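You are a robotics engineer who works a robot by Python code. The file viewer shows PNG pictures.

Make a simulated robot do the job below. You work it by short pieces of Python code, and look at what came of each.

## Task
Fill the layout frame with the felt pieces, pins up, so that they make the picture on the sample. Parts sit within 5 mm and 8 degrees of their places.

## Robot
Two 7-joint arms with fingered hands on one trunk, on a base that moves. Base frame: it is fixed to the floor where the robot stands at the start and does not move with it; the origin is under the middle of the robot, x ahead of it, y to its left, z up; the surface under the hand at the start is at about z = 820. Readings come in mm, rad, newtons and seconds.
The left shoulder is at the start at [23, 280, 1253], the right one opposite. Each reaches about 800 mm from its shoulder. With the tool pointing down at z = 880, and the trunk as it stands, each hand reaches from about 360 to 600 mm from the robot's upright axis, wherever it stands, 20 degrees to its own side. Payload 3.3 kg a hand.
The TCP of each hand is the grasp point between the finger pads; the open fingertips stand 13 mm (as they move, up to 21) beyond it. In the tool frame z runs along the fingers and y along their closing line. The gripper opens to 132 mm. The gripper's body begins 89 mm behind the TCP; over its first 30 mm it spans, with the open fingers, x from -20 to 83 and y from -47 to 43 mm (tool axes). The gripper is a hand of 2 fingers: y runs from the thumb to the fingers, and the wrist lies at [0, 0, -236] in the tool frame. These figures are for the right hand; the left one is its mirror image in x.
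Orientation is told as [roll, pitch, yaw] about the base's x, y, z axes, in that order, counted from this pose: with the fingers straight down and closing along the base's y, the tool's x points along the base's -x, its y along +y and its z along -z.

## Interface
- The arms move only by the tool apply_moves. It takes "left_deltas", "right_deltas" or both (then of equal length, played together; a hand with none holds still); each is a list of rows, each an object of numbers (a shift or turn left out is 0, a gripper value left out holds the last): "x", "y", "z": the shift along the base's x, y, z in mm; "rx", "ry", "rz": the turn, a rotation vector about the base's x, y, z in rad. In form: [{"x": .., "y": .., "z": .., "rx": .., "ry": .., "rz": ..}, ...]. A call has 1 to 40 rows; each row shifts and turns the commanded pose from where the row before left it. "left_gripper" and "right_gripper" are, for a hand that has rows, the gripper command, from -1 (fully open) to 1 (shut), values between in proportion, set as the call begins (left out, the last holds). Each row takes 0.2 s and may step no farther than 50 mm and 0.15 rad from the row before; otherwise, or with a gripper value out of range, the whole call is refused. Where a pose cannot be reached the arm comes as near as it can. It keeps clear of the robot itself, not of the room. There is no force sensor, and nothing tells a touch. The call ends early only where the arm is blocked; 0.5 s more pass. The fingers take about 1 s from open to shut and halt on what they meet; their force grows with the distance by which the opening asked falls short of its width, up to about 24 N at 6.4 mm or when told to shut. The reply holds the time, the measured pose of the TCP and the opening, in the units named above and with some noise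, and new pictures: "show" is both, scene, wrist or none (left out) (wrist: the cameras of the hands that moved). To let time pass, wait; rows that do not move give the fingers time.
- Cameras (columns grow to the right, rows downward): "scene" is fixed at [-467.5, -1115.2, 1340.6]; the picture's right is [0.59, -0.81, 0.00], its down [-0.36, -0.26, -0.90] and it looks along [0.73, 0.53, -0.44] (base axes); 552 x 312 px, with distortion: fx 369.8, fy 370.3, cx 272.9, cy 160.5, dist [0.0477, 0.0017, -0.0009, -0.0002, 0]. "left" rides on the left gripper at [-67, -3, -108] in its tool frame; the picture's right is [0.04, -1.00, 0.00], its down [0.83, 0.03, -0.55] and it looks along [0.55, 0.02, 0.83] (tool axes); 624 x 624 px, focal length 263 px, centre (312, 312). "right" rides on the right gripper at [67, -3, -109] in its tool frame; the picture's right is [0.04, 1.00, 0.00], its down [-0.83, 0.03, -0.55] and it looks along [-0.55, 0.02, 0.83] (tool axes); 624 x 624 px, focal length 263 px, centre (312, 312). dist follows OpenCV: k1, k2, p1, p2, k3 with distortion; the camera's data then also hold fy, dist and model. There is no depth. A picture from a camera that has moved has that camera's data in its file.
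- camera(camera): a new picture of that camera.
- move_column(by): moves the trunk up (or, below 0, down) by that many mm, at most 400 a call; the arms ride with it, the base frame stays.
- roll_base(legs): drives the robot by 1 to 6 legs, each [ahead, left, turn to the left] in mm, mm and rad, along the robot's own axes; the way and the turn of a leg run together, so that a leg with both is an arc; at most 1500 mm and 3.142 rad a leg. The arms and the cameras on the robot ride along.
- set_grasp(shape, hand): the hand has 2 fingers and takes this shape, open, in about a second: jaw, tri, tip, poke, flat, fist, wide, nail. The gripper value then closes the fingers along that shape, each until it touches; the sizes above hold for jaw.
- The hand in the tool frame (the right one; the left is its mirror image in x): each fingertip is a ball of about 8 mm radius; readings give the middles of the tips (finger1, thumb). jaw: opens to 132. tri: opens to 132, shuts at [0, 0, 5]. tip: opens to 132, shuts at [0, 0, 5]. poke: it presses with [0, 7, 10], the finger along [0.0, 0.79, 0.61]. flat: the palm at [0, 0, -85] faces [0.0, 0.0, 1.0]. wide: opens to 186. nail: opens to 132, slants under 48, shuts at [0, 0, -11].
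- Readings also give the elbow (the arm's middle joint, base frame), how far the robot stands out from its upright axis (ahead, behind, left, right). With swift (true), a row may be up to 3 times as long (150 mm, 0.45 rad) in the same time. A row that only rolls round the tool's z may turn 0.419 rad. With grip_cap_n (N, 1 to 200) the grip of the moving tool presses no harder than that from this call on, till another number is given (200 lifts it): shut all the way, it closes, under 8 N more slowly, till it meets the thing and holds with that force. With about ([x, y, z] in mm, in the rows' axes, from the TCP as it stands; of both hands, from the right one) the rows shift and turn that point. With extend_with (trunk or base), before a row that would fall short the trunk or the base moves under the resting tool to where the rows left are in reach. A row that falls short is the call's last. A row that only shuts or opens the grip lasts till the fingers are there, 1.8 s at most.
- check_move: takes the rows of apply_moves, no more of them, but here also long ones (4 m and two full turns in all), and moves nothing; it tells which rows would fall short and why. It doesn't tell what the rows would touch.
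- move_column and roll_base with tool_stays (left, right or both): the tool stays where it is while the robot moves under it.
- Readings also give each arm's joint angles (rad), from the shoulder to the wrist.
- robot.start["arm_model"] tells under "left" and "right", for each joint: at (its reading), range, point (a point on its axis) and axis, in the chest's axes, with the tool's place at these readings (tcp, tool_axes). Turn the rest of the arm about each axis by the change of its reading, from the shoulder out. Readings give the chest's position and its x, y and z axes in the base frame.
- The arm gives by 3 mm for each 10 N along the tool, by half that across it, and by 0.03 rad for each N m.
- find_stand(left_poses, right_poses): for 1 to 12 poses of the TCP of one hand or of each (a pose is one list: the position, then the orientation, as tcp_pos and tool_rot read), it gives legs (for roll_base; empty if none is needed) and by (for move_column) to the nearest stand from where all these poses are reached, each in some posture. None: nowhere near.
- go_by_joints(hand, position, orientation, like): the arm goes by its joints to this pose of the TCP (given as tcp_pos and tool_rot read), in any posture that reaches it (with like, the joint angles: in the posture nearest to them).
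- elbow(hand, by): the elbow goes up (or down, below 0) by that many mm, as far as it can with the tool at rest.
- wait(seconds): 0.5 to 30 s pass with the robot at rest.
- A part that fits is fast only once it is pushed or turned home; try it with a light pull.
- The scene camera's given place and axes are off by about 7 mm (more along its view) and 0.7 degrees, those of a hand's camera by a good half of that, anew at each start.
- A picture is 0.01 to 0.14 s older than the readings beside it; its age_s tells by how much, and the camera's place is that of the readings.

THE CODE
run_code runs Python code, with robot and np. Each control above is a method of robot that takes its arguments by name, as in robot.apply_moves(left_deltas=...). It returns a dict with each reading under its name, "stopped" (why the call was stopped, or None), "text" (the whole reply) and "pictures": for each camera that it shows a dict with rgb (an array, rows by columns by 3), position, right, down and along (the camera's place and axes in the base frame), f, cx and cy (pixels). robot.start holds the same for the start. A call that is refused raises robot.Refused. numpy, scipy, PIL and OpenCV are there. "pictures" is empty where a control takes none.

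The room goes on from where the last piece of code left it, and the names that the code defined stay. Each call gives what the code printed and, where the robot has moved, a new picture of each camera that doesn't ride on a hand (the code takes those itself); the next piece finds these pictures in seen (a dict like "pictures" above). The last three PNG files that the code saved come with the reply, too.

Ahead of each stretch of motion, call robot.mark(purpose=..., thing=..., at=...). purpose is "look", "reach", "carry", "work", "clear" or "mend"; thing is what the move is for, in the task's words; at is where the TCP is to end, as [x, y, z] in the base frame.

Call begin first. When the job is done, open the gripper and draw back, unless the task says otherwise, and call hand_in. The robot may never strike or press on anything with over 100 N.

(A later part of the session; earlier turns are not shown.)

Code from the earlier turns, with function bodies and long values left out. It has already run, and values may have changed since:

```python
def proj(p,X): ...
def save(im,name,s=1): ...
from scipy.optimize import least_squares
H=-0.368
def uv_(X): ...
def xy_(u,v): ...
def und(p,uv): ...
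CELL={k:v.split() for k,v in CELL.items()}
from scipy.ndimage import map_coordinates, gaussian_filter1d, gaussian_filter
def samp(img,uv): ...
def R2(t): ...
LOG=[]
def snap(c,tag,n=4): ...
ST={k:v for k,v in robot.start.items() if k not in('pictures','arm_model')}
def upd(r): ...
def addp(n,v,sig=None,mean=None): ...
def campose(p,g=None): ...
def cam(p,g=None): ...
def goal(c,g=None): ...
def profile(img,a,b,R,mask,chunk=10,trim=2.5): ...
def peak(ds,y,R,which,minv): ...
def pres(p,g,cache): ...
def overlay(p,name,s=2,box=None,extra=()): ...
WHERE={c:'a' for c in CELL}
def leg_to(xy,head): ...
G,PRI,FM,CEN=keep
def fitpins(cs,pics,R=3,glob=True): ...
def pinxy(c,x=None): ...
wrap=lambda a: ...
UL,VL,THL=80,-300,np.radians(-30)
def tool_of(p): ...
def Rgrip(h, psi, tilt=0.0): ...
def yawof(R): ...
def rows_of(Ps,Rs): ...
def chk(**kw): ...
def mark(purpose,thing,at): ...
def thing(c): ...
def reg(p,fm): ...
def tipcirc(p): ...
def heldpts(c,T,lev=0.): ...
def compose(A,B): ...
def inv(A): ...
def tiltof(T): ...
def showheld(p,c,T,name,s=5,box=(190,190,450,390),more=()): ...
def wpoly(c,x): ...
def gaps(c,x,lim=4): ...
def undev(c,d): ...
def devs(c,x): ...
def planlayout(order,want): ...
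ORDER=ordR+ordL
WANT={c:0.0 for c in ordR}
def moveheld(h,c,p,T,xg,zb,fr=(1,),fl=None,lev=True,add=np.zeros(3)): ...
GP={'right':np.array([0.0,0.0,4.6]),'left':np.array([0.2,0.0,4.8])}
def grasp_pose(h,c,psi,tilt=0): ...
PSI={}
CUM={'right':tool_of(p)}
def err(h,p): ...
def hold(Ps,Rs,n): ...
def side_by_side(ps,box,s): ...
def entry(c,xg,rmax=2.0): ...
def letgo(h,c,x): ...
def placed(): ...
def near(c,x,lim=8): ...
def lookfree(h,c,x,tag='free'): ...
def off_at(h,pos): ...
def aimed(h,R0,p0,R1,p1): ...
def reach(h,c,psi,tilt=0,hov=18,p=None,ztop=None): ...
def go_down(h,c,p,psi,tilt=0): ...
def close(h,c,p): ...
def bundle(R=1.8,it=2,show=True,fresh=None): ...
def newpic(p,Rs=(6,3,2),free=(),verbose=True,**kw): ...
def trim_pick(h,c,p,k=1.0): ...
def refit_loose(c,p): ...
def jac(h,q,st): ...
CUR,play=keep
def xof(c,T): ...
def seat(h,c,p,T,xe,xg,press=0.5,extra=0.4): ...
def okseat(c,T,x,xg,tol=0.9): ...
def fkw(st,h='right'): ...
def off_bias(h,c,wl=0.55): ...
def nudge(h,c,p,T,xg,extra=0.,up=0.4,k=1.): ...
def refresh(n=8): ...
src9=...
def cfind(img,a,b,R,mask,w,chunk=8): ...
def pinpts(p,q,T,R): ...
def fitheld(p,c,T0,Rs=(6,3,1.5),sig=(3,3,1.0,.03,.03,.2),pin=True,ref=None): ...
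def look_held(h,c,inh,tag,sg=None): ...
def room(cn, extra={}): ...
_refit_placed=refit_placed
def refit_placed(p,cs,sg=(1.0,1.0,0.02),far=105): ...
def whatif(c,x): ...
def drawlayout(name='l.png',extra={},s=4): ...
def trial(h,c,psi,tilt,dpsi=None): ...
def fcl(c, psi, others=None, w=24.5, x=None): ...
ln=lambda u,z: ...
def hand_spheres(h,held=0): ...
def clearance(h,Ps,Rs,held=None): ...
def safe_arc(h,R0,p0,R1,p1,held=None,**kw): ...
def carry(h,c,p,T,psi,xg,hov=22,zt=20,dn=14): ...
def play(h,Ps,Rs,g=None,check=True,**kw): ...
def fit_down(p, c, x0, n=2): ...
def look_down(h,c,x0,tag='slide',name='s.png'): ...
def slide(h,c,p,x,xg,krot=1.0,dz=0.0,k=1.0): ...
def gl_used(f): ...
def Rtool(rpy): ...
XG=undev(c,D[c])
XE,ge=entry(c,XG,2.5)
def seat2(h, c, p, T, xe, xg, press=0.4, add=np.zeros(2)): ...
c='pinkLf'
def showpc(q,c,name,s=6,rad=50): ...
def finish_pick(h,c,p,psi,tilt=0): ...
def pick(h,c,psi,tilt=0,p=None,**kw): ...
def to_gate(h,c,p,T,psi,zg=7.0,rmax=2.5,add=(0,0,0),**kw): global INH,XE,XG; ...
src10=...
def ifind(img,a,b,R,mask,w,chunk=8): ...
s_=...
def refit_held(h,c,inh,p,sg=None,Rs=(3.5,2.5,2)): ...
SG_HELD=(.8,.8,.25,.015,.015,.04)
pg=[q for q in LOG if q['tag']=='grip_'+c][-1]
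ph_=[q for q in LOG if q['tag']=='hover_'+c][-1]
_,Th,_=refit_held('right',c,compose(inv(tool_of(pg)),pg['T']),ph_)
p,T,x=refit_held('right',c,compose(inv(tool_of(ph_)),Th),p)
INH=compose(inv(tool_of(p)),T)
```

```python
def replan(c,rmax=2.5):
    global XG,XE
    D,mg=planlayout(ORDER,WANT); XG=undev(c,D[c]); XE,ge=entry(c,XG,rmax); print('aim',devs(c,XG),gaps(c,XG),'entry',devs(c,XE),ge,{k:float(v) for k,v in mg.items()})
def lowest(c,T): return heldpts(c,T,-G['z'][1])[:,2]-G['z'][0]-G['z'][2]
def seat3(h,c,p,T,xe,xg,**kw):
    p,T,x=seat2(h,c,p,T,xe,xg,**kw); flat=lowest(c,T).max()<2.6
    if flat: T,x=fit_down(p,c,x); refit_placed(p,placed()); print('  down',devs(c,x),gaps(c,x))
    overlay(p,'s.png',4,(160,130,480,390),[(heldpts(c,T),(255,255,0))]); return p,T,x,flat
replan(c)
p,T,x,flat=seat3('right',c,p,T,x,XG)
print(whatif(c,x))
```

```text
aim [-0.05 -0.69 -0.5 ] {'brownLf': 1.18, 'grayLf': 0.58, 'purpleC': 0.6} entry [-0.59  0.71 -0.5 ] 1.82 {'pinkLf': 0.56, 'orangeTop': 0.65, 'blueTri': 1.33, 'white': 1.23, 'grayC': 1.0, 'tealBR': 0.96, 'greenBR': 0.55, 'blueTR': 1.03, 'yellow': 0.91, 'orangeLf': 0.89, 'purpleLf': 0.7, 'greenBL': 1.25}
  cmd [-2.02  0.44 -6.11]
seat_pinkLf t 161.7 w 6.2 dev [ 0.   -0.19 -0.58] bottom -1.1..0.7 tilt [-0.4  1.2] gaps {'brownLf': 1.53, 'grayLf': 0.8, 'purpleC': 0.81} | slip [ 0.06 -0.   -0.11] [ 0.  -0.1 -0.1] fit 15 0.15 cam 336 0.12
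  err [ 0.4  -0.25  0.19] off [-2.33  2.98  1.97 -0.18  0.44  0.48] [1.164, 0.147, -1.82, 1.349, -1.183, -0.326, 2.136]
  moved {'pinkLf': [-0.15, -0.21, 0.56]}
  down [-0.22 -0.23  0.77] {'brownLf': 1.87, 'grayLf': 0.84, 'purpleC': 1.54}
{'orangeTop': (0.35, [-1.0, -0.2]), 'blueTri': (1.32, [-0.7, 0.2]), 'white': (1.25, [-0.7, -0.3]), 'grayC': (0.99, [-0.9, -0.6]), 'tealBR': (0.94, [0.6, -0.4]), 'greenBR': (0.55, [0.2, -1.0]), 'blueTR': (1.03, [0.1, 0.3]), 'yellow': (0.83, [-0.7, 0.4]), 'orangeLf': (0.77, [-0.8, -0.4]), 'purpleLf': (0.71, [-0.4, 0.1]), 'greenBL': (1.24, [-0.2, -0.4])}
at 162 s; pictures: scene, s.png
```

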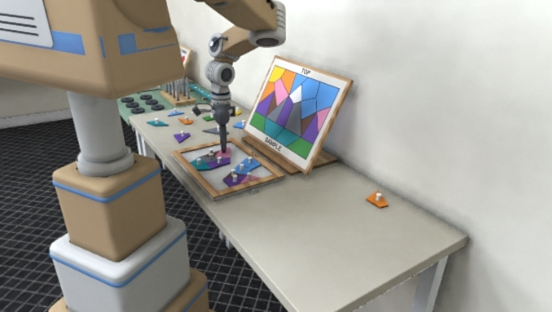

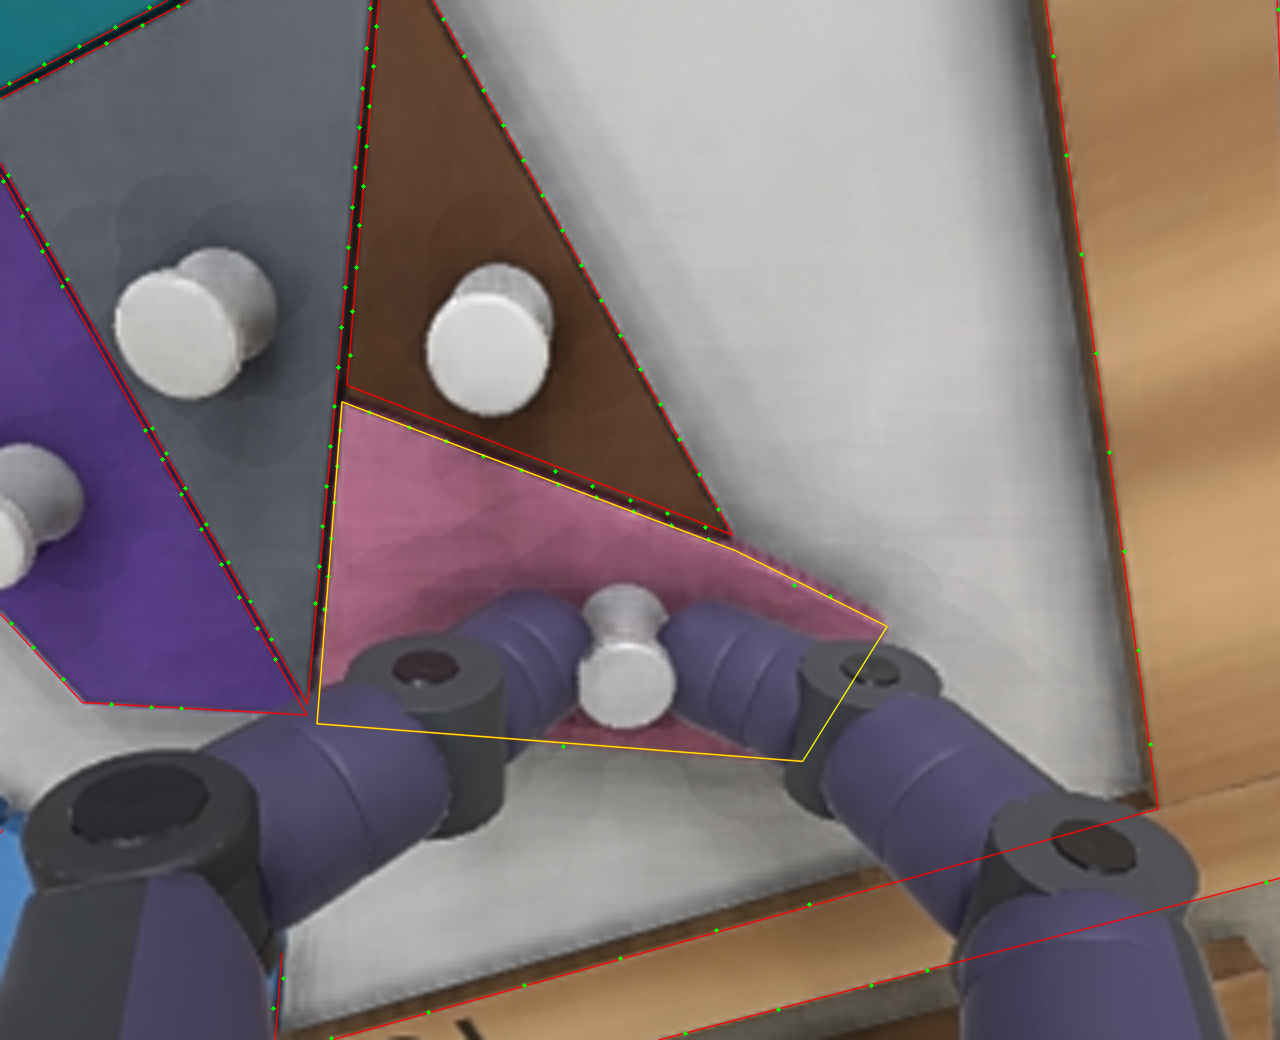

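```python
p,x=letgo('right',c,x)
c='orangeTop'
print(np.degrees(wrap(goal(c)[2]-G['a_'+c][2])),trial('right',c,-20,0,179))
p,T=pick('right',c,-20,p=p)
```

```text
t 162.7 w 22.8 [[0.1, 20.5, 5.0], [-0.2, -20.1, 5.2]]
  moved {'pinkLf': [-0.04, -0.21, -0.19]}
free t 162.7 w 22.8 dev [0.76 0.05 1.02] [-0.04 -0.21 -0.19] gaps {'brownLf': 1.71, 'grayLf': 1.11, 'purpleC': 1.12} fit 27 0.4 cam 358 0.12
179.09890036522856 ([[144.0, 13.0], [62.0, 168.0]], np.float64(10.9), 'every row is in reach\nright fingertips at the last pose, as now bent (base frame): [[335.0, -414.0, 845.0], [362.0, -384.0, 845.0]]')
  path rows 17 bow mid 40 clear easel/wall [35. 13.]
pre t 167.2 pin moved [ 0.39 -0.64] {'orangeTop': ([-4.1, 1.8], 22, 0.15)} cam 17 0.07
  err [ 0.17  0.62 -0.34] off [-1.85  2.34  1.17  0.02  0.22  0.19] [1.173, 1.105, -1.981, 0.925, -0.822, 0.279, 0.834]
down t 168.3 pin off the grip point [-1.37  1.52  1.25]
  err [-3.28 -1.24  1.16] off [-5.13  1.1   2.33  0.09  0.3   0.23] [1.11, 1.061, -1.979, 0.848, -0.773, 0.318, 0.836]
  cmd [ 2.02  0.26 -1.26]
trim t 169.0 pin off the grip point [ 0.84 -1.44  0.51]
  err [ 2.56 -0.18  0.5 ] off [-2.57  0.92  2.83  0.03  0.41  0.12] [1.108, 1.044, -1.983, 0.82, -0.775, 0.33, 0.834]
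  t 170.2 w 7.3 [[0.5, 11.9, 5.1], [0.2, -10.9, 5.6]]
numpy/_core/fromnumeric.py:3860: RuntimeWarning: Mean of empty slice.
  return _methods._mean(a, axis=axis, dtype=dtype,
numpy/_core/_methods.py:144: RuntimeWarning: invalid value encountered in scalar divide
  ret = ret.dtype.type(ret / rcount)
grip: shift [1.08 0.88 0.95] [-0.3  1.2  1.3] in hand [ 0.03  0.54 16.32] [(0, 6), (1, 11), (2, 2)] 0.13
at 170 s; pictures: scene, g.png
```

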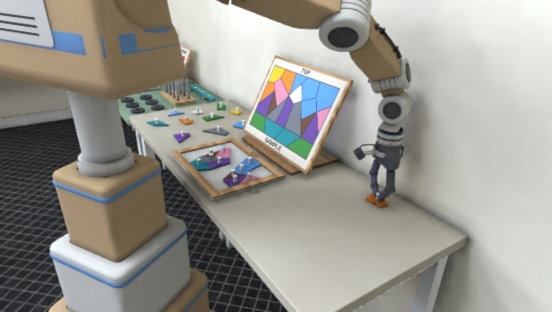

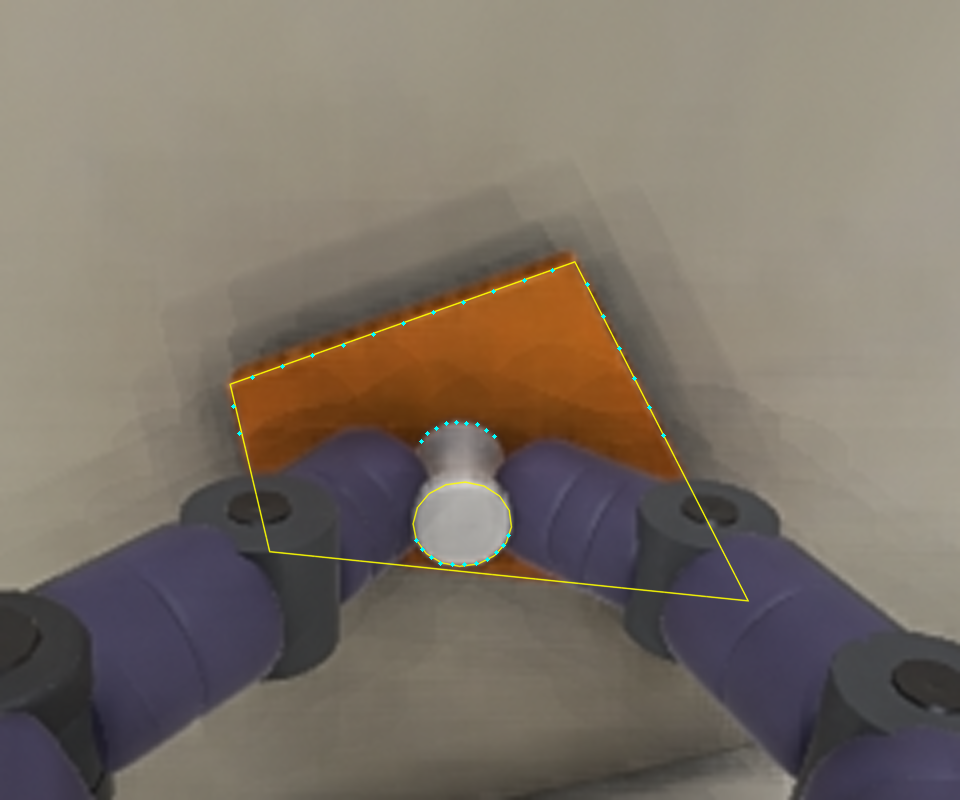

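```python
p,T,x=to_gate('right',c,p,T,159,rmax=3.0,add=(0,.5,0))
```

```text
aim [-0.96 -0.2  -0.3 ] {'rim': 1.72, 'grayLf': 3.34, 'purpleC': 1.72, 'pinkLf': 0.56} entry [ 0.78 -0.01 -0.3 ] 1.54
  path rows 26 bow mid 60 clear easel/wall [29.  9.]
hover_orangeTop t 176.4 w 7.4 dev [3.44 1.42 0.97] bottom 21.2..23.3 tilt [-0.3 -1.7] gaps {'rim': -0.05, 'pinkLf': 3.54} | slip [-0.44 -0.31  0.15] [-0.4 -0.4  1.4] fit 19 0.15 cam 262 0.23
  err [ 0.7  -2.55  0.36] off [-1.76  0.41  2.27 -0.02 -0.43  0.1 ] [1.415, 0.168, -2.135, 1.463, -0.974, -0.105, -0.908]
  cmd [ -0.29   3.41 -15.51] [-0.   -0.   -1.27]
gate_orangeTop t 177.5 w 7.4 dev [-0.56 -0.52 -0.11] bottom 6.9..8.7 tilt [-0.3 -1.5] gaps {'rim': 2.14, 'grayLf': 3.38, 'purpleC': 1.5, 'pinkLf': 0.51} | slip [ 0.2  -0.13  0.28] [ 0.1  0.1 -0.1] fit 18 0.2 cam 237 0.17
  err [-0.18  1.09  0.78] off [-1.94  1.5   3.05 -0.06 -0.32  0.4 ] [1.377, 0.14, -2.143, 1.398, -0.956, -0.105, -0.916]
  moved {'brownLf': [-0.15, 0.79, 0.85], 'grayLf': [-1.01, -1.01, -0.47], 'purpleC': [-1.6, -0.97, -0.3], 'pinkLf': [-0.35, -0.09, -0.24], 'blueTop': [0.38, -1.34, 0.62]}
at 178 s; pictures: scene, h.png
```

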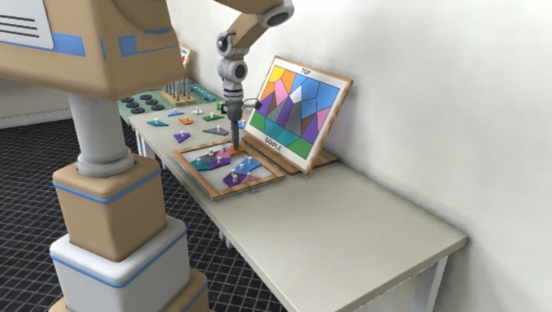

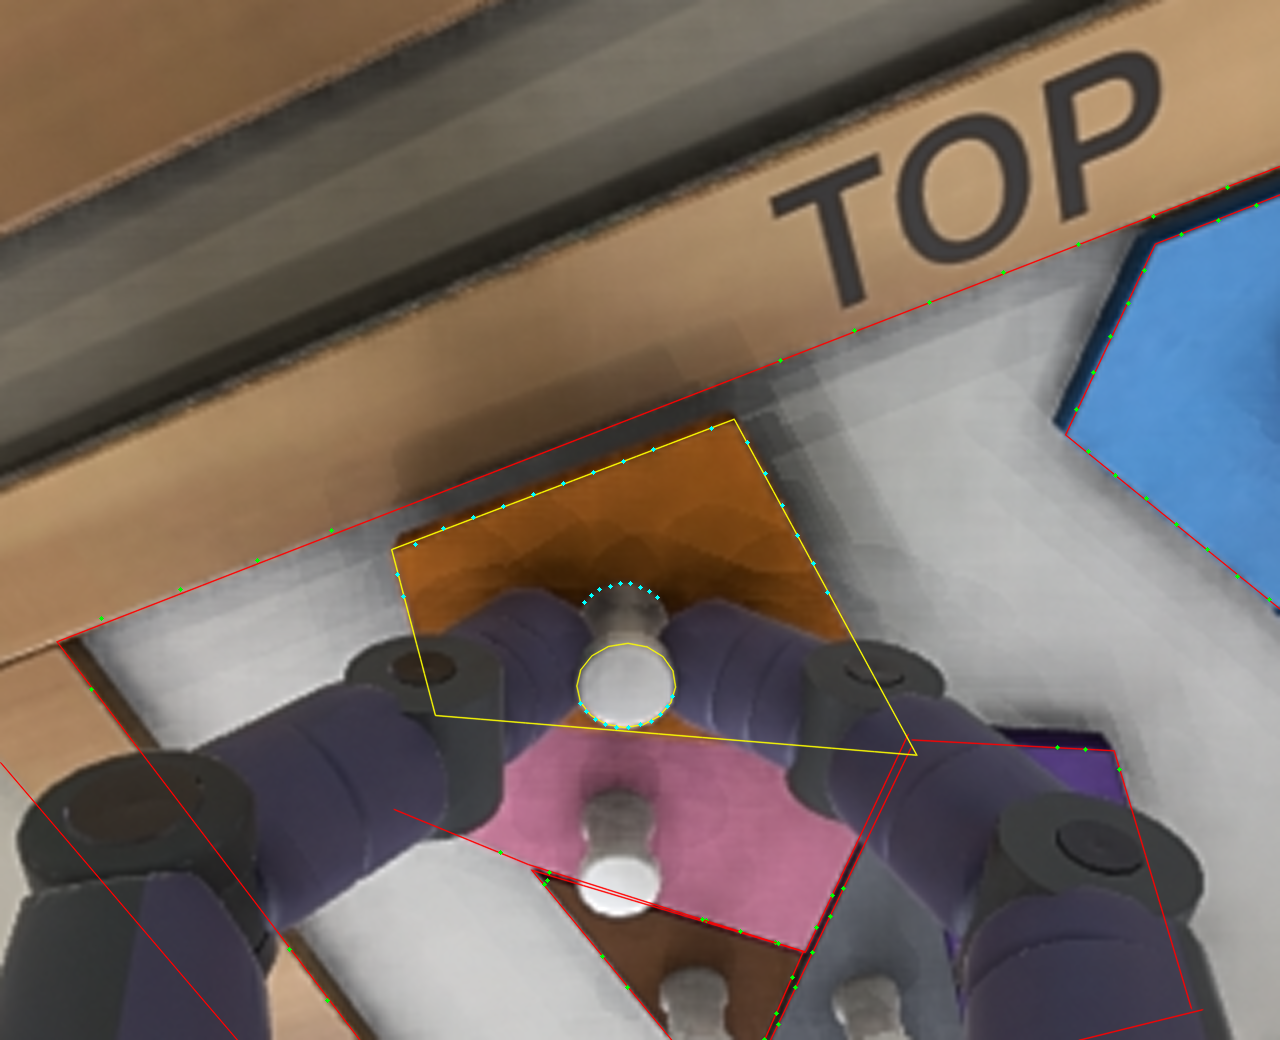

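```python
def refit_placed(p,cs,sg=(1.0,1.0,0.02),far=100):
    t=campose(p)[1]; cs=[k for k in cs if np.linalg.norm(G['b_'+k][:2]-t[:2])<far]
    if cs: return _refit_placed(p,cs,sg)
q=[q for q in LOG if q['tag']=='free_pinkLf'][-1]
G['b_brownLf']=undev('brownLf',np.array([-.63,-.86,np.radians(.45)])); G['b_pinkLf']=undev('pinkLf',np.array([-.04,-.21,np.radians(-.19)]))
_refit_placed(q,['brownLf','grayLf','purpleC','pinkLf'],(1,1,.02))
replan(c,3.0)
p,T,x,flat=seat3('right',c,p,T,XE,XG)
print(whatif(c,x))
```

```text
moved {'grayLf': [-1.05, -1.39, -0.26], 'purpleC': [-1.28, -1.08, -0.56]}
aim [-0.96 -0.23 -0.33] {'rim': 1.74, 'grayLf': 3.32, 'purpleC': 1.7, 'pinkLf': 0.57} entry [ 0.78 -0.04 -0.33] 1.54 {'orangeTop': 0.57, 'blueTri': 1.36, 'white': 1.21, 'grayC': 0.99, 'tealBR': 0.95, 'greenBR': 0.55, 'blueTR': 1.03, 'yellow': 0.88, 'orangeLf': 0.92, 'purpleLf': 0.71, 'greenBL': 1.25}
  cmd [ 0.43  0.25 -8.46]
seat_orangeTop t 178.6 w 7.5 dev [-1.01 -0.16 -0.35] bottom -1.4..0.5 tilt [-0.3 -1.5] gaps {'rim': 1.66, 'grayLf': 3.34, 'purpleC': 1.78, 'pinkLf': 0.59} | slip [-0.17  0.16  0.05] [ 0.1 -0.   0.3] fit 9 0.1 cam 231 0.16
  err [ 0.27 -0.12  0.14] off [-1.73  1.42  3.21 -0.13 -0.34  0.09] [1.356, 0.129, -2.15, 1.363, -0.944, -0.103, -0.925]
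  moved {'orangeTop': [-1.0, -0.49, -0.62]}
  down [-1.   -0.49 -0.63] {'rim': 1.86, 'grayLf': 2.83, 'purpleC': 1.91, 'pinkLf': 0.1}
{'blueTri': (1.3, [-0.8, 0.2]), 'white': (1.21, [-0.9, -0.2]), 'grayC': (0.99, [-0.9, -0.5]), 'tealBR': (0.97, [0.6, -0.4]), 'greenBR': (0.55, [0.2, -1.0]), 'blueTR': (1.03, [0.1, 0.3]), 'yellow': (0.89, [-0.7, 0.5]), 'orangeLf': (0.92, [-0.7, -0.1]), 'purpleLf': (0.71, [-0.5, 0.1]), 'greenBL': (1.25, [-0.2, -0.4])}
at 179 s; pictures: scene, s.png
```

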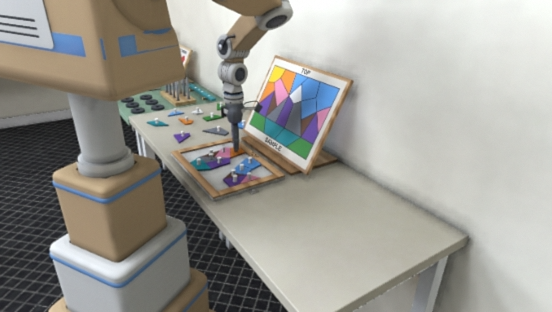

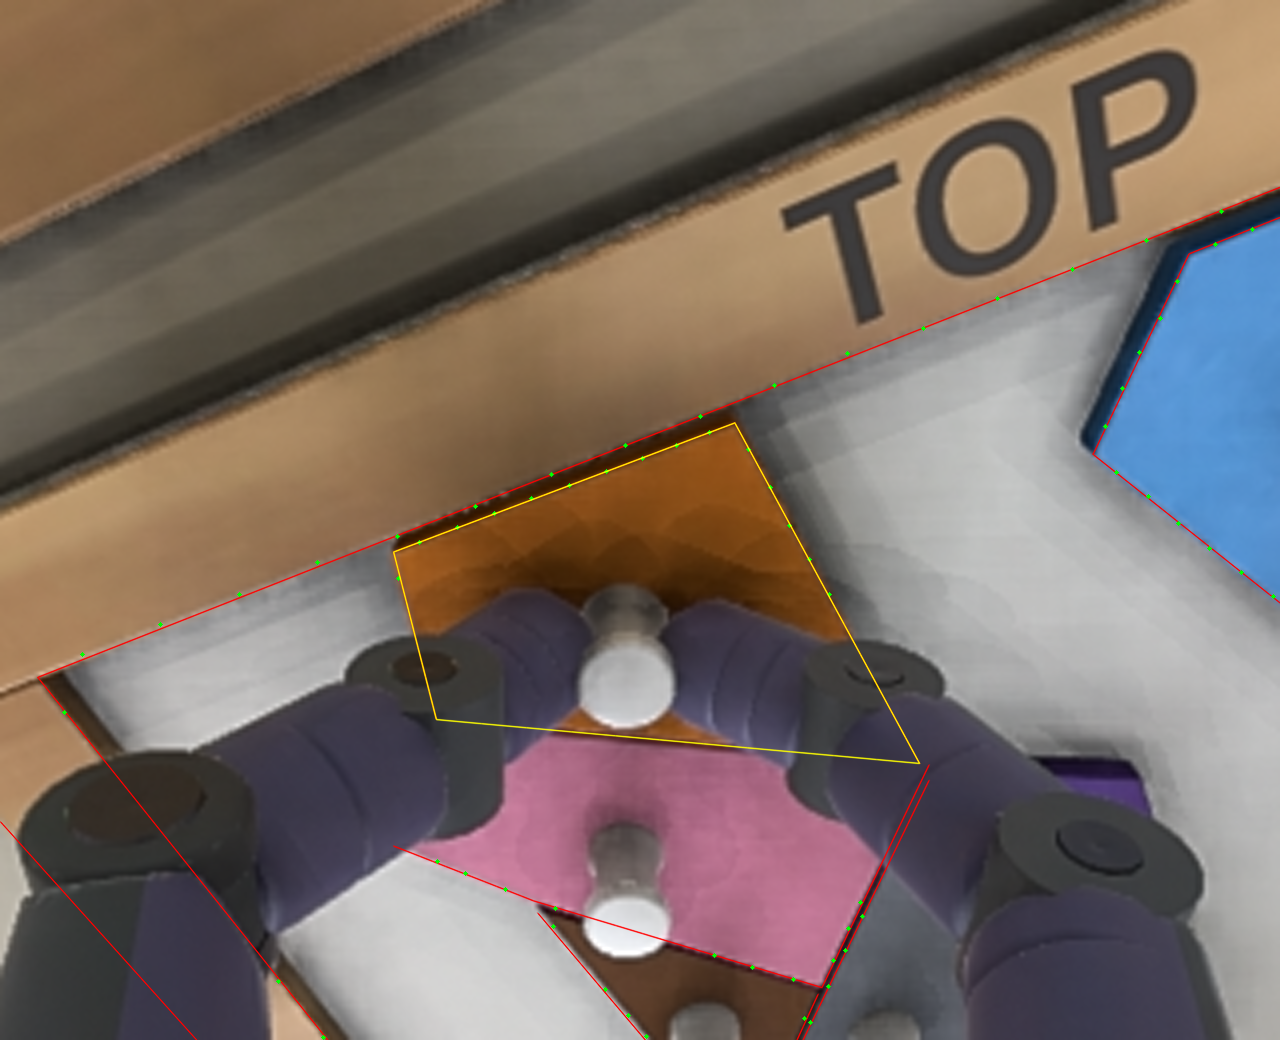

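```python
p,x=letgo('right',c,x)
rx,ry,rh=ST['robot x, y, heading']; print(ST['robot x, y, heading'],ST['stands out'],UL,VL,THL,leg_to(xy_(UL,VL),H+THL))
Ra,pa=tool_of(p); pk=np.r_[np.array([rx,ry])+R2(rh)@[240,-340],975]
Ps,Rs=safe_arc('right',Ra,pa,Rgrip('right',120),pk,ztop=975,up=30,down=0,dyaw=np.radians(-39)); print(chk(right_deltas=rows_of(Ps,Rs)))
print({k:devs(k,G['b_'+k]).tolist() for k in placed()})
```

```text
t 179.9 w 24.7 [[-0.1, 17.2, 3.6], [0.0, -19.8, 4.3]]
free t 179.9 w 24.7 dev [-0.83 -0.23 -0.25] [-0.85 -0.45 -0.61] gaps {'rim': 1.83, 'grayLf': 2.96, 'purpleC': 1.74, 'pinkLf': 0.22} fit 23 0.09 cam 255 0.18
[-33.0, -307.3, 0.15] [428.0, 281.0, 619.0, 364.0] 80 -300 -0.5235987755982988 [0.2546989554732529, -1.4671320158426806, -1.0415987755982987]
  path rows 12 bow mid 0 clear easel/wall [ 63. 171.]
None
{'tealBL': [0.43, -1.03, 0.04], 'brownLf': [-0.62, -0.86, 0.43], 'grayLf': [-1.05, -1.39, -0.26], 'purpleC': [-1.28, -1.08, -0.56], 'brownRt': [0.94, -1.32, -0.23], 'purpleRt': [0.63, -1.33, -0.41], 'pinkRt': [-0.25, -0.37, -0.51], 'pinkLf': [-0.07, -0.25, -0.21], 'blueMid': [-0.03, -1.9, -0.11], 'blueTop': [0.38, -1.34, 0.62], 'orangeTop': [-0.85, -0.45, -0.61]}
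at 180 s; pictures: scene
```

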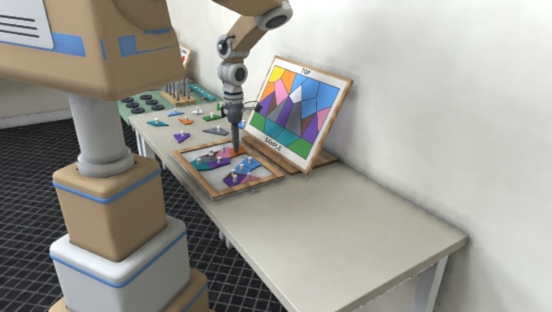

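```python
mark('clear',thing(c),pk); play('right',Ps,Rs); PSI['right']=120
pr=snap('right','parkR'); reg(pr,'narrow'); newpic(pr,(6,3,2),verbose=True)
mark('reach','felt pieces on the left',np.r_[xy_(519,-80),990])
r=upd(robot.roll_base(legs=[leg_to(xy_(UL,VL),H+THL)])); print(r['stopped'],r['robot x, y, heading'],r['left_tcp_pos'],r['left_tool_rot'],uv_(np.array([r['left_tcp_pos']])))
pL=snap('left','standL'); save(pL['rgb'],'f.png',2)
```

```text
fit [(105, 206, 0.08)]
None [-34.1, -310.5, -0.877] [453.9, -255.4, 990.6] [-0.001, -0.006, 1.998] [[515.391 -75.01 ]]
at 186 s; pictures: scene, f.png
```

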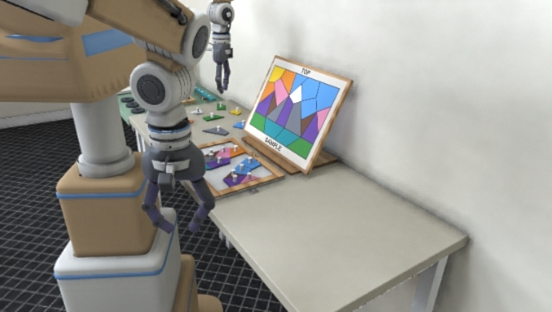

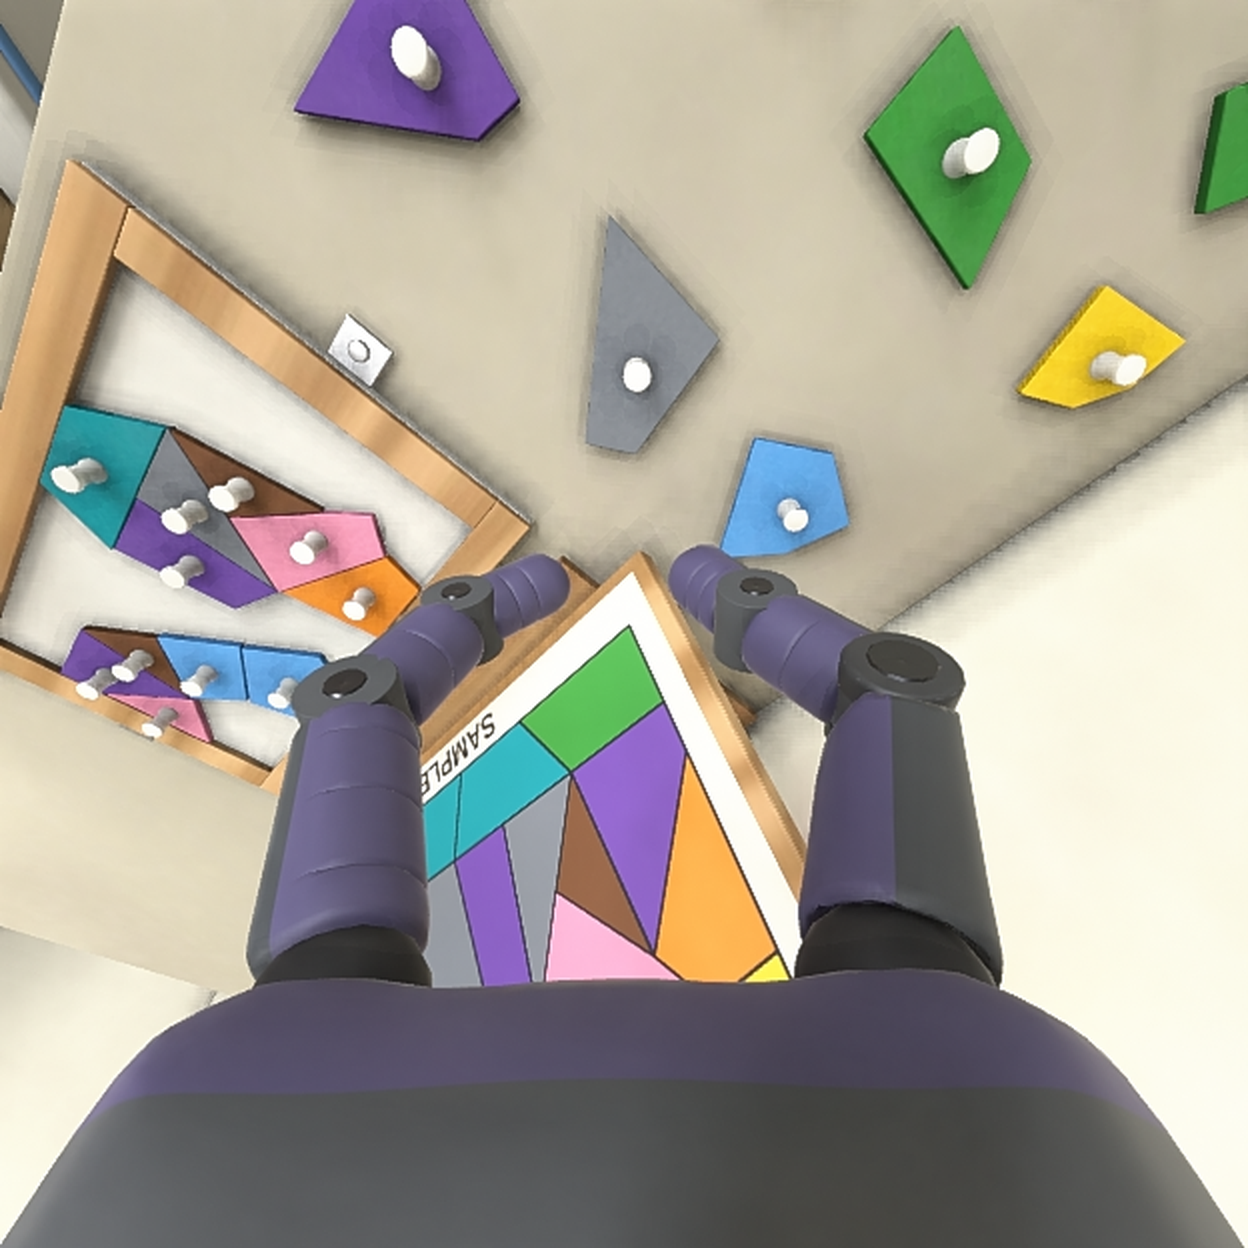

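```python
STAND=2; addp('st_2',np.zeros(6),[1,1,.3,.0005,.0005,.001])
reg(pL,'narrow'); print(pL['stand'],pL['id'],PRI['n_%d'%pL['id']],G['he_left'],G['st_1'])
newpic(pL,(10,6,3,2),verbose=True); print(np.round(G['n_%d'%pL['id']],4))
overlay(pL,'f.png',2)
im=pL['rgb'].copy(); m=FM['left','narrow']>0; im[m]=(im[m]*.6+[100,0,0]).astype(np.uint8); save(im[230:520,100:520],'f2.png',3)
```

```text
2 106 (array([0., 0., 0., 0., 0., 0.]), array([0.7  , 0.7  , 0.7  , 0.001, 0.001, 0.001])) [ 2.378  1.961 -3.339 -0.006 -0.003  0.003] [ 0.26  -0.272  0.049  0.001  0.    -0.   ]
fit [(106, 375, 0.11)]
[ 0.034 -1.199 -0.894 -0.001  0.001  0.001]
at 186 s; pictures: f.png, f2.png
```

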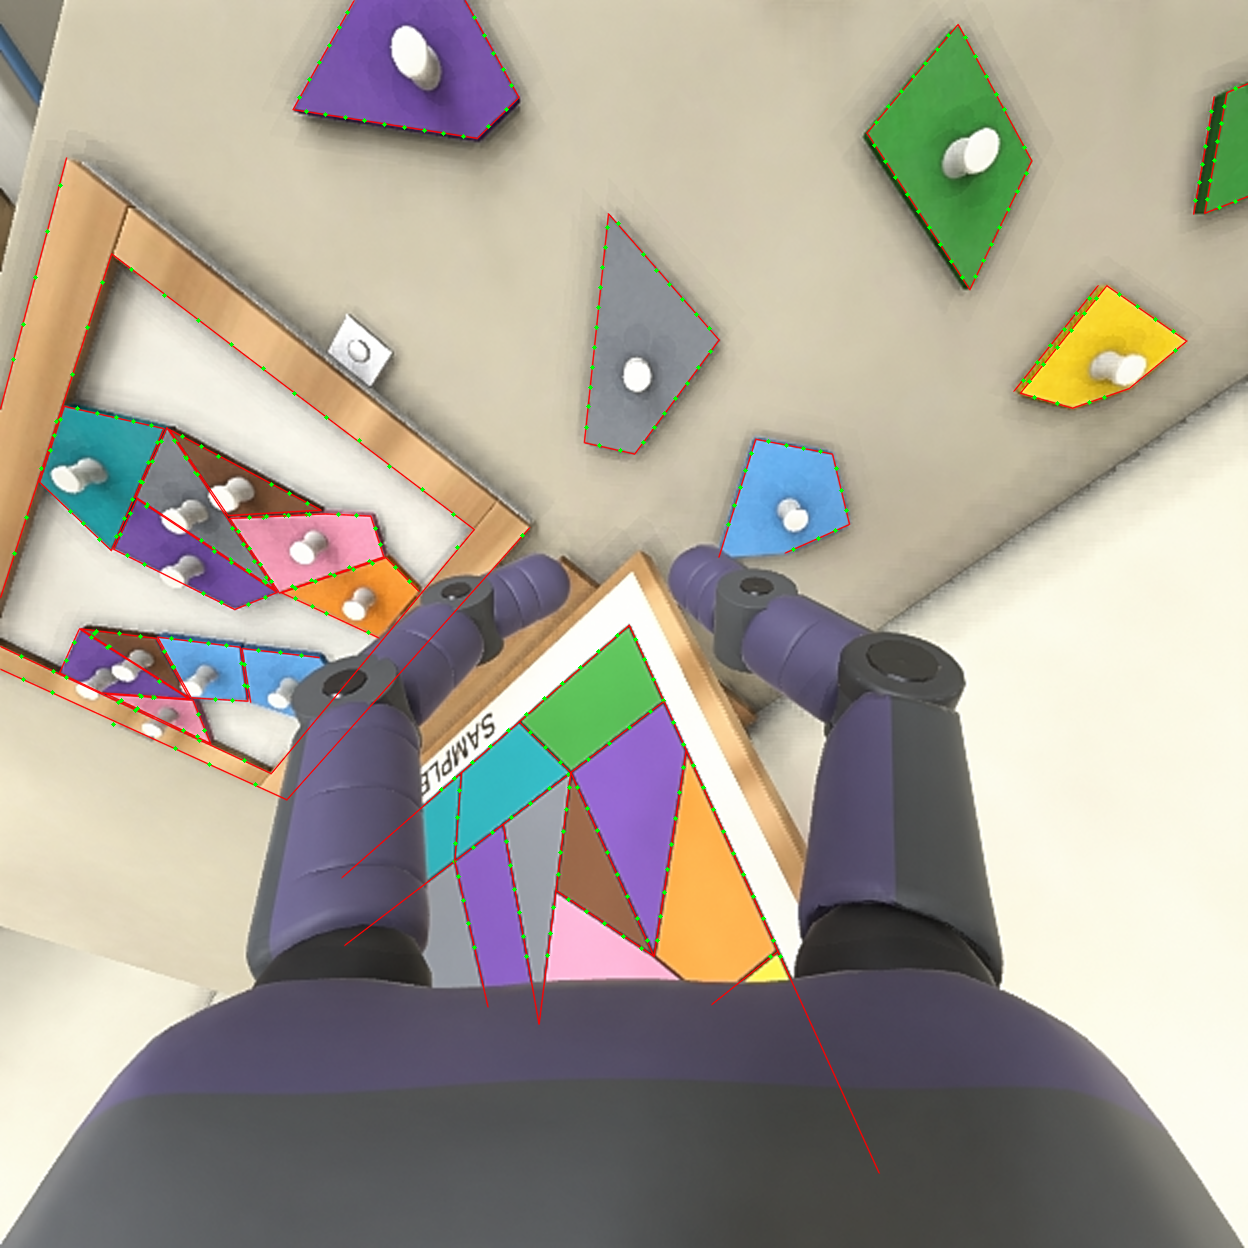

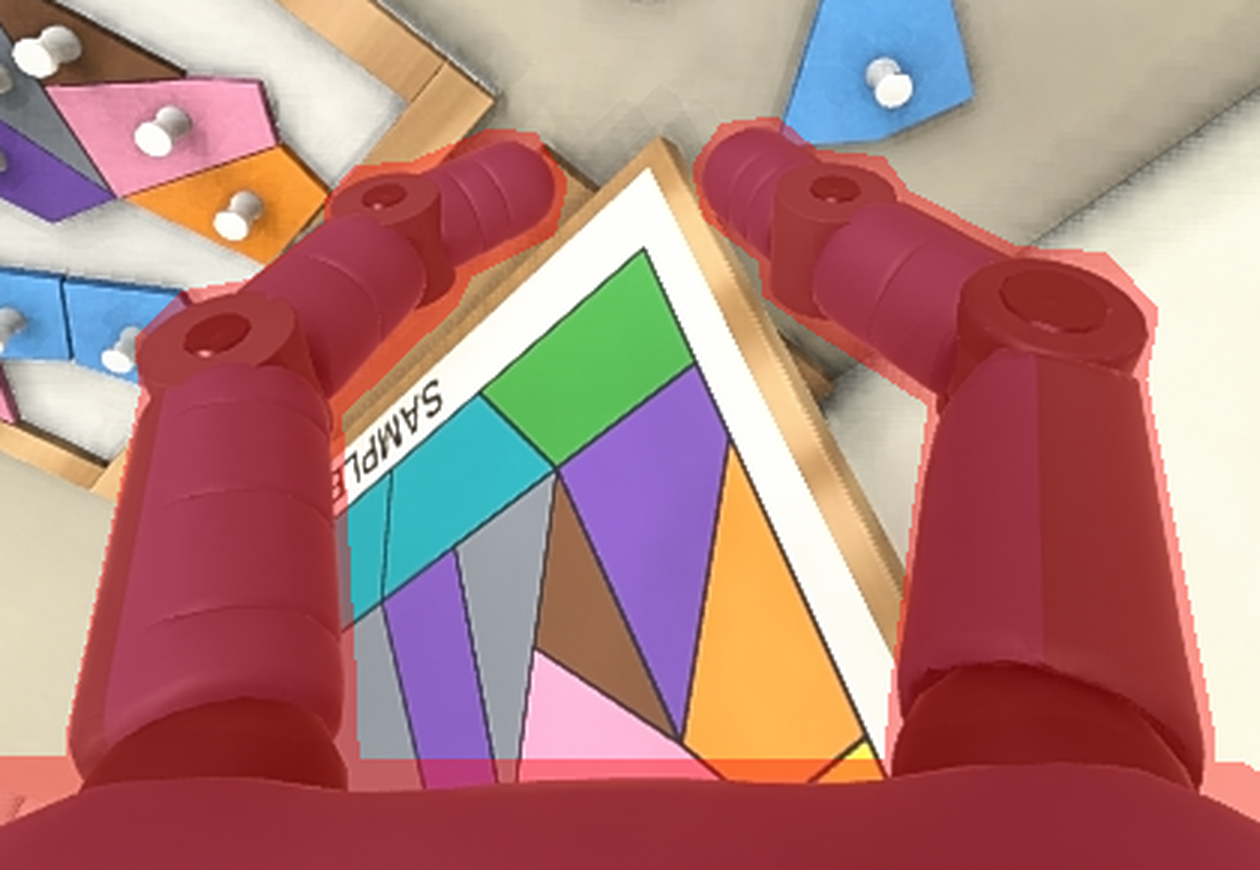

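```python
def balls(q):
    h=q['cam']; Rt,tt=tool_of(q); qq=cam(q); img=q['rgb'].astype(np.float32); tips=np.array(q['st'][h+'_fingertips'] if 'st' in q else q['tips']); out=[]
    for tp in tips:
        Cw=tt+Rt@tp; sg=np.sign(tp[1])
        for it in range(3):
            v=Cw-qq['position']; D=np.linalg.norm(v); v=v/D; e1=-sg*Rt[:,1]; e1=e1-v*(e1@v); e1/=np.linalg.norm(e1); e2=Rt[:,2]-v*(Rt[:,2]@v)-e1*(Rt[:,2]@e1); e2/=np.linalg.norm(e2); rays=[]
            for a in np.linspace(-.6,1.7,24):
                n3=e1*np.cos(a)+e2*np.sin(a); u,u2=proj(qq,np.array([Cw+8*n3,Cw+9*n3])); n=(u2-u)/np.linalg.norm(u2-u); ds=np.arange(-6,6.01,.25)
                g=np.linalg.norm(gaussian_filter1d(samp(img,u+ds[:,None]*n),1.5,axis=0,order=1,mode='nearest'),axis=1)*4; d=peak(ds,g,4,'max',8)
                if d is not None: w_=np.r_[und(q,(u+d*n)[None])[0],1]; w_=campose(q)[0]@w_; rays.append(w_/np.linalg.norm(w_))
            rays=np.array(rays); s=least_squares(lambda z:np.linalg.norm(np.cross(rays,Cw+z[0]*e1+z[1]*e2-qq['position']),axis=1)-8-z[2],np.zeros(3),loss='cauchy',f_scale=.15); Cw=Cw+s.x[0]*e1+s.x[1]*e2
        out.append(np.r_[Rt.T@(Cw-tt)-tp,8+s.x[2]])
    return np.array(out)
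print(list(pL.keys()))
for q in [pr]+[q for q in LOG if q['tag'].startswith('pre_')][-5:]+[pL]+[q for q in LOG if q['cam']=='left' and q.get('fm')=='narrow']:
    try: b=balls(q); print(q['tag'],q['cam'],np.round(b[0],2),np.round(b[1],2),'mid',np.round(b.mean(0),2))
    except Exception as e: print(q['tag'],repr(e))
```

```text
['position', 'right', 'down', 'along', 'f', 'cx', 'cy', 'age_s', 'rgb', 'tag', 'cam', 'st', 'id', 'fm', 'where', 'stand', 'tcp', 'Rn', 'obs', 'pk']
parkR right [-0.28 -0.78  0.    8.35] [ 0.01 -0.82 -0.11  8.69] mid [-0.14 -0.8  -0.05  8.52]
pre_purpleC right [ 0.58 -0.65  0.47  8.19] [-0.03 -0.77 -0.11  8.9 ] mid [ 0.28 -0.71  0.18  8.55]
pre_grayLf right [-0.2   0.15 -0.14  8.  ] [0.29 0.36 0.22 8.4 ] mid [0.05 0.26 0.04 8.2 ]
pre_brownLf right [-0.15 -0.05 -0.08  8.28] [ 0.26 -0.41  0.09  8.32] mid [ 0.05 -0.23  0.01  8.3 ]
pre_pinkLf right [ 0.19 -0.1   0.13  8.14] [-0.42 -0.91 -0.36  8.6 ] mid [-0.11 -0.5  -0.11  8.37]
pre_orangeTop right [-0.02 -1.    0.2   8.03] [ 0.31 -0.94  0.04  8.45] mid [ 0.14 -0.97  0.12  8.24]
standL left [-0.38 -1.83  0.64  8.03] [ 6.04 -8.99 -4.98  9.72] mid [ 2.83 -5.41 -2.17  8.88]
park left [-0.25 -1.65  0.52  8.46] [-0.61 -1.06  0.21  8.53] mid [-0.43 -1.36  0.36  8.49]
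standL left [-0.38 -1.83  0.64  8.03] [ 6.04 -8.99 -4.98  9.72] mid [ 2.83 -5.41 -2.17  8.88]
at 186 s; pictures: none, as the robot has not moved
```

```python
rs=[robot.camera(camera='left') for _ in range(10)]
print(rs[0].keys())
for h_ in ('left','right'):
    if h_+'_fingertips' in rs[0]:
        A=np.array([r_[h_+'_fingertips'] for r_ in rs]); print(h_,np.round(A.mean(0),2),np.round(A.std(0),2),np.mean([r_[h_+'_width'] for r_ in rs]))
for q,nm in ((pL,'f.png'),(pr,'f2.png')): overlay(q,nm,8,(245,255,385,335),tipcirc(q))
```

```text
dict_keys(['stopped', 'text', 'taken', 'pictures'])
at 186 s; pictures: f.png, f2.png
```

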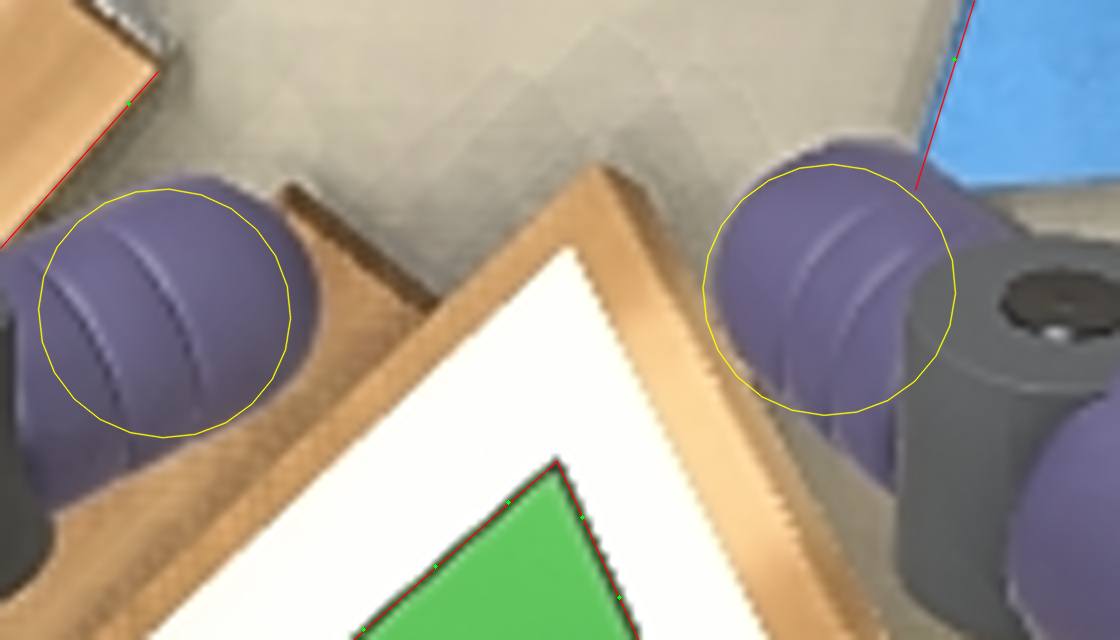

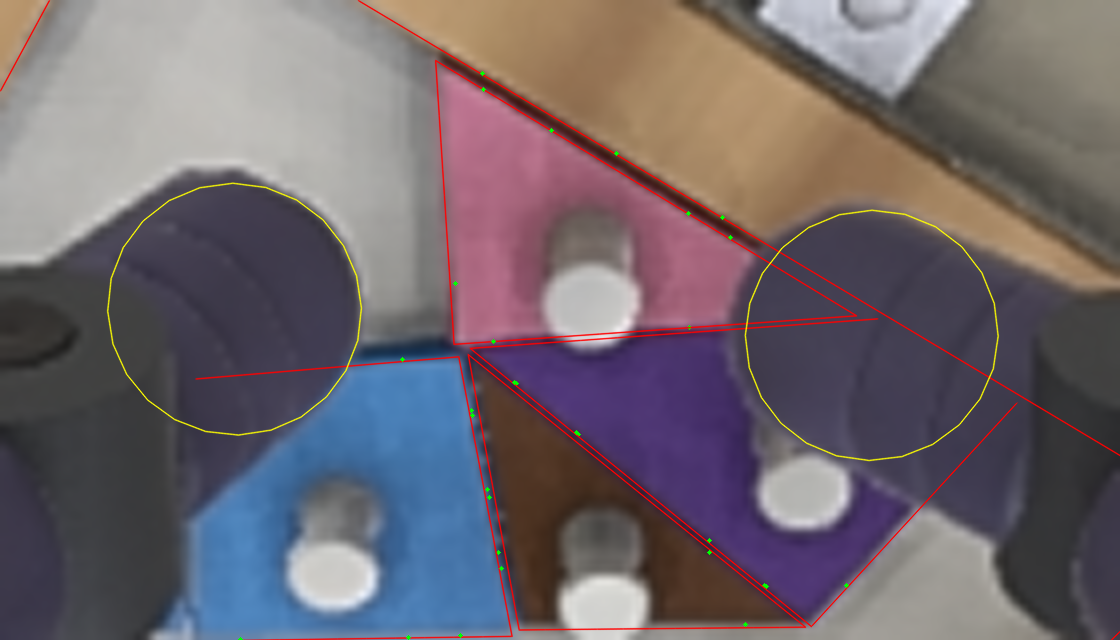

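```python
GP['left']=np.array([0.5,-0.3,5.0])
LEFT=[k for k in CELL if WHERE[k]=='a']; print(LEFT)
for k in ('purpleLf','grayC','blueTR','yellow','greenBL'): print(fitpins([k],[pL],3,False))
J0=np.array([[335,-270,2.26],[392,-293,2.08],[470,-243,1.855],[426,-586,1.0],[593,-562,.94],[371,-793,.42],[679,-585,.74],[341,-623,.77],[394,-228,2.2-.28],[433,-229,1.78],[381,-257,2.14]])
def j0fit(u,v):
    az=np.arctan2(v+295+200,u-80); return np.c_[np.ones_like(az),az,np.hypot(u-80,v+495)/500]
cf=np.linalg.lstsq(j0fit(J0[:,0],J0[:,1]),J0[:,2],rcond=None)[0]; print(np.round(j0fit(J0[:,0],J0[:,1])@cf-J0[:,2],2))
def j7L(xy,psi):
    u,v=uv_(np.r_[xy,0][None])[0]; return float((j0fit(np.array([u]),np.array([-595.-v]))@cf)[0]+np.radians(psi))
def pick_ok(c,psi):
    for tl in (0,6,10,14):
        R1,p1=grasp_pose('left',c,psi,tl); cl=clearance('left',[p1],[R1])[0]
        if cl[0]>18 and cl[1]>11: return tl
PK={}
def plan2(order,psi0,done=None,verbose=True):
    done=list(placed() if done is None else done); st={psi0:(0,[])}
    for c in order:
        tr=np.degrees(wrap(goal(c)[2]-G['a_'+c][2])); new={}
        for ps in range(-240,181,10):
            key=(c,ps%360)
            if key not in PK: PK[key]=pick_ok(c,ps)
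            tl=PK[key]
            if tl is None or abs(j7L(pinxy(c),ps))>2.6: continue
            cost,pre=min(((v[0]+max(abs(ps-k)-50,0)+.1*abs(ps-k),v[1]) for k,v in st.items()),key=lambda t:t[0])
            for kk in (-1,0,1):
                pp_=ps+tr+360*kk; j=j7L(pinxy(c,goal(c)),pp_)
                if abs(j)>2.65: continue
                key=(c,round(pp_)%360,tl,'pl')
                if key not in PK: Rr=Rgrip('left',pp_,tl); PK[key]=clearance('left',[np.r_[pinxy(c,goal(c)),845]],[Rr])[0,0]
                if PK[key]<20: continue
                f=fcl(c,pp_,done); cc=cost+max(abs(pp_-ps)-50,0)+6*max(10-f,0)**1.6+2*tl
                if pp_ not in new or cc<new[pp_][0]: new[pp_]=(cc,pre+[(c,ps,tl,round(pp_),f,round(j,1))])
        st=new; done.append(c)
    return min(st.values(),key=lambda t:t[0])
for order in (['orangeLf','yellow','purpleLf','greenBL','white','blueTri','grayC','tealBR','greenBR','blueTR'],
              ['orangeLf','yellow','blueTR','white','blueTri','grayC','greenBR','tealBR','purpleLf','greenBL']):
    print(plan2(order,-45))
```

```text
['greenBL', 'tealBR', 'greenBR', 'purpleLf', 'grayC', 'orangeLf', 'white', 'blueTR', 'blueTri', 'yellow']
{'purpleLf': ([-5.4, -2.3], 22, 0.26)}
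{'grayC': ([-4.7, 4.5], 13, 0.08)}
{'blueTR': ([-1.8, -2.8], 22, 0.11)}
{'yellow': ([3.4, -2.9], 22, 0.19)}
{'greenBL': ([-0.7, 0.9], 22, 0.15)}
[-0.08 -0.12 -0.04  0.02 -0.02 -0.11  0.02  0.13  0.13  0.15 -0.09]
(np.float64(317.47217324068197), [('orangeLf', -70, 0, -21, 12.0, 1.3), ('yellow', -30, 6, -139, 14.3, -0.9), ('purpleLf', -140, 0, -36, 16.9, 1.1), ('greenBL', -40, 0, -132, 21.0, -0.4), ('white', -130, 0, -82, 12.9, 0.4), ('blueTri', -110, 0, -144, 10.6, -0.8), ('grayC', -160, 0, -71, 10.9, 0.8), ('tealBR', -80, 0, -97, 12.5, 0.5), ('greenBR', -100, 0, -74, 11.8, 1.0), ('blueTR', -120, 0, 27, 12.1, 2.4)])
(np.float64(332.0235616945195), [('orangeLf', -90, 0, -41, 10.1, 0.9), ('yellow', -50, 6, -159, 10.4, -1.2), ('blueTR', -190, 0, -43, 10.1, 1.1), ('white', -90, 0, -42, 21.5, 1.1), ('blueTri', -90, 0, -124, 20.7, -0.4), ('grayC', -170, 0, -81, 13.5, 0.6), ('greenBR', -100, 0, -74, 11.8, 1.0), ('tealBR', -110, 0, -127, 23.0, 0.0), ('purpleLf', -130, 0, -26, 12.6, 1.3), ('greenBL', -30, 0, -122, 15.9, -0.2)])
at 186 s; pictures: none, as the robot has not moved
```

```python
ORDER=[k for k in ORDER if WHERE[k]!='a']+['orangeLf','yellow','purpleLf','greenBL','white','blueTri','grayC','tealBR','greenBR','blueTR']
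CUR['left']=tool_of(pL); CUM['left']=tool_of(pL); PSI['left']=np.degrees(wrap(yawof(tool_of(pL)[0])-H-np.pi)); print(PSI)
c='orangeLf'
p=reach('left',c,-70,p=pL,ztop=940)
overlay(p,'f.png',2)
showpc(p,c,'f2.png',5,90)
```

```text
{'right': 120, 'left': np.float64(-44.40209034152423)}
  path rows 11 bow mid 0 clear easel/wall [104. 146.]
pre t 189.5 pin moved [ 0.16 -0.29] {'orangeLf': ([1.5, 3.5], 21, 0.2)} cam 208 0.08
  err [-0.05  1.39  0.37] off [-0.05  1.39  0.37  0.2   0.09  0.01] [1.379, 1.635, -2.419, 1.89, -0.552, -0.264, -0.611]
at 189 s; pictures: scene, f.png, f2.png
```

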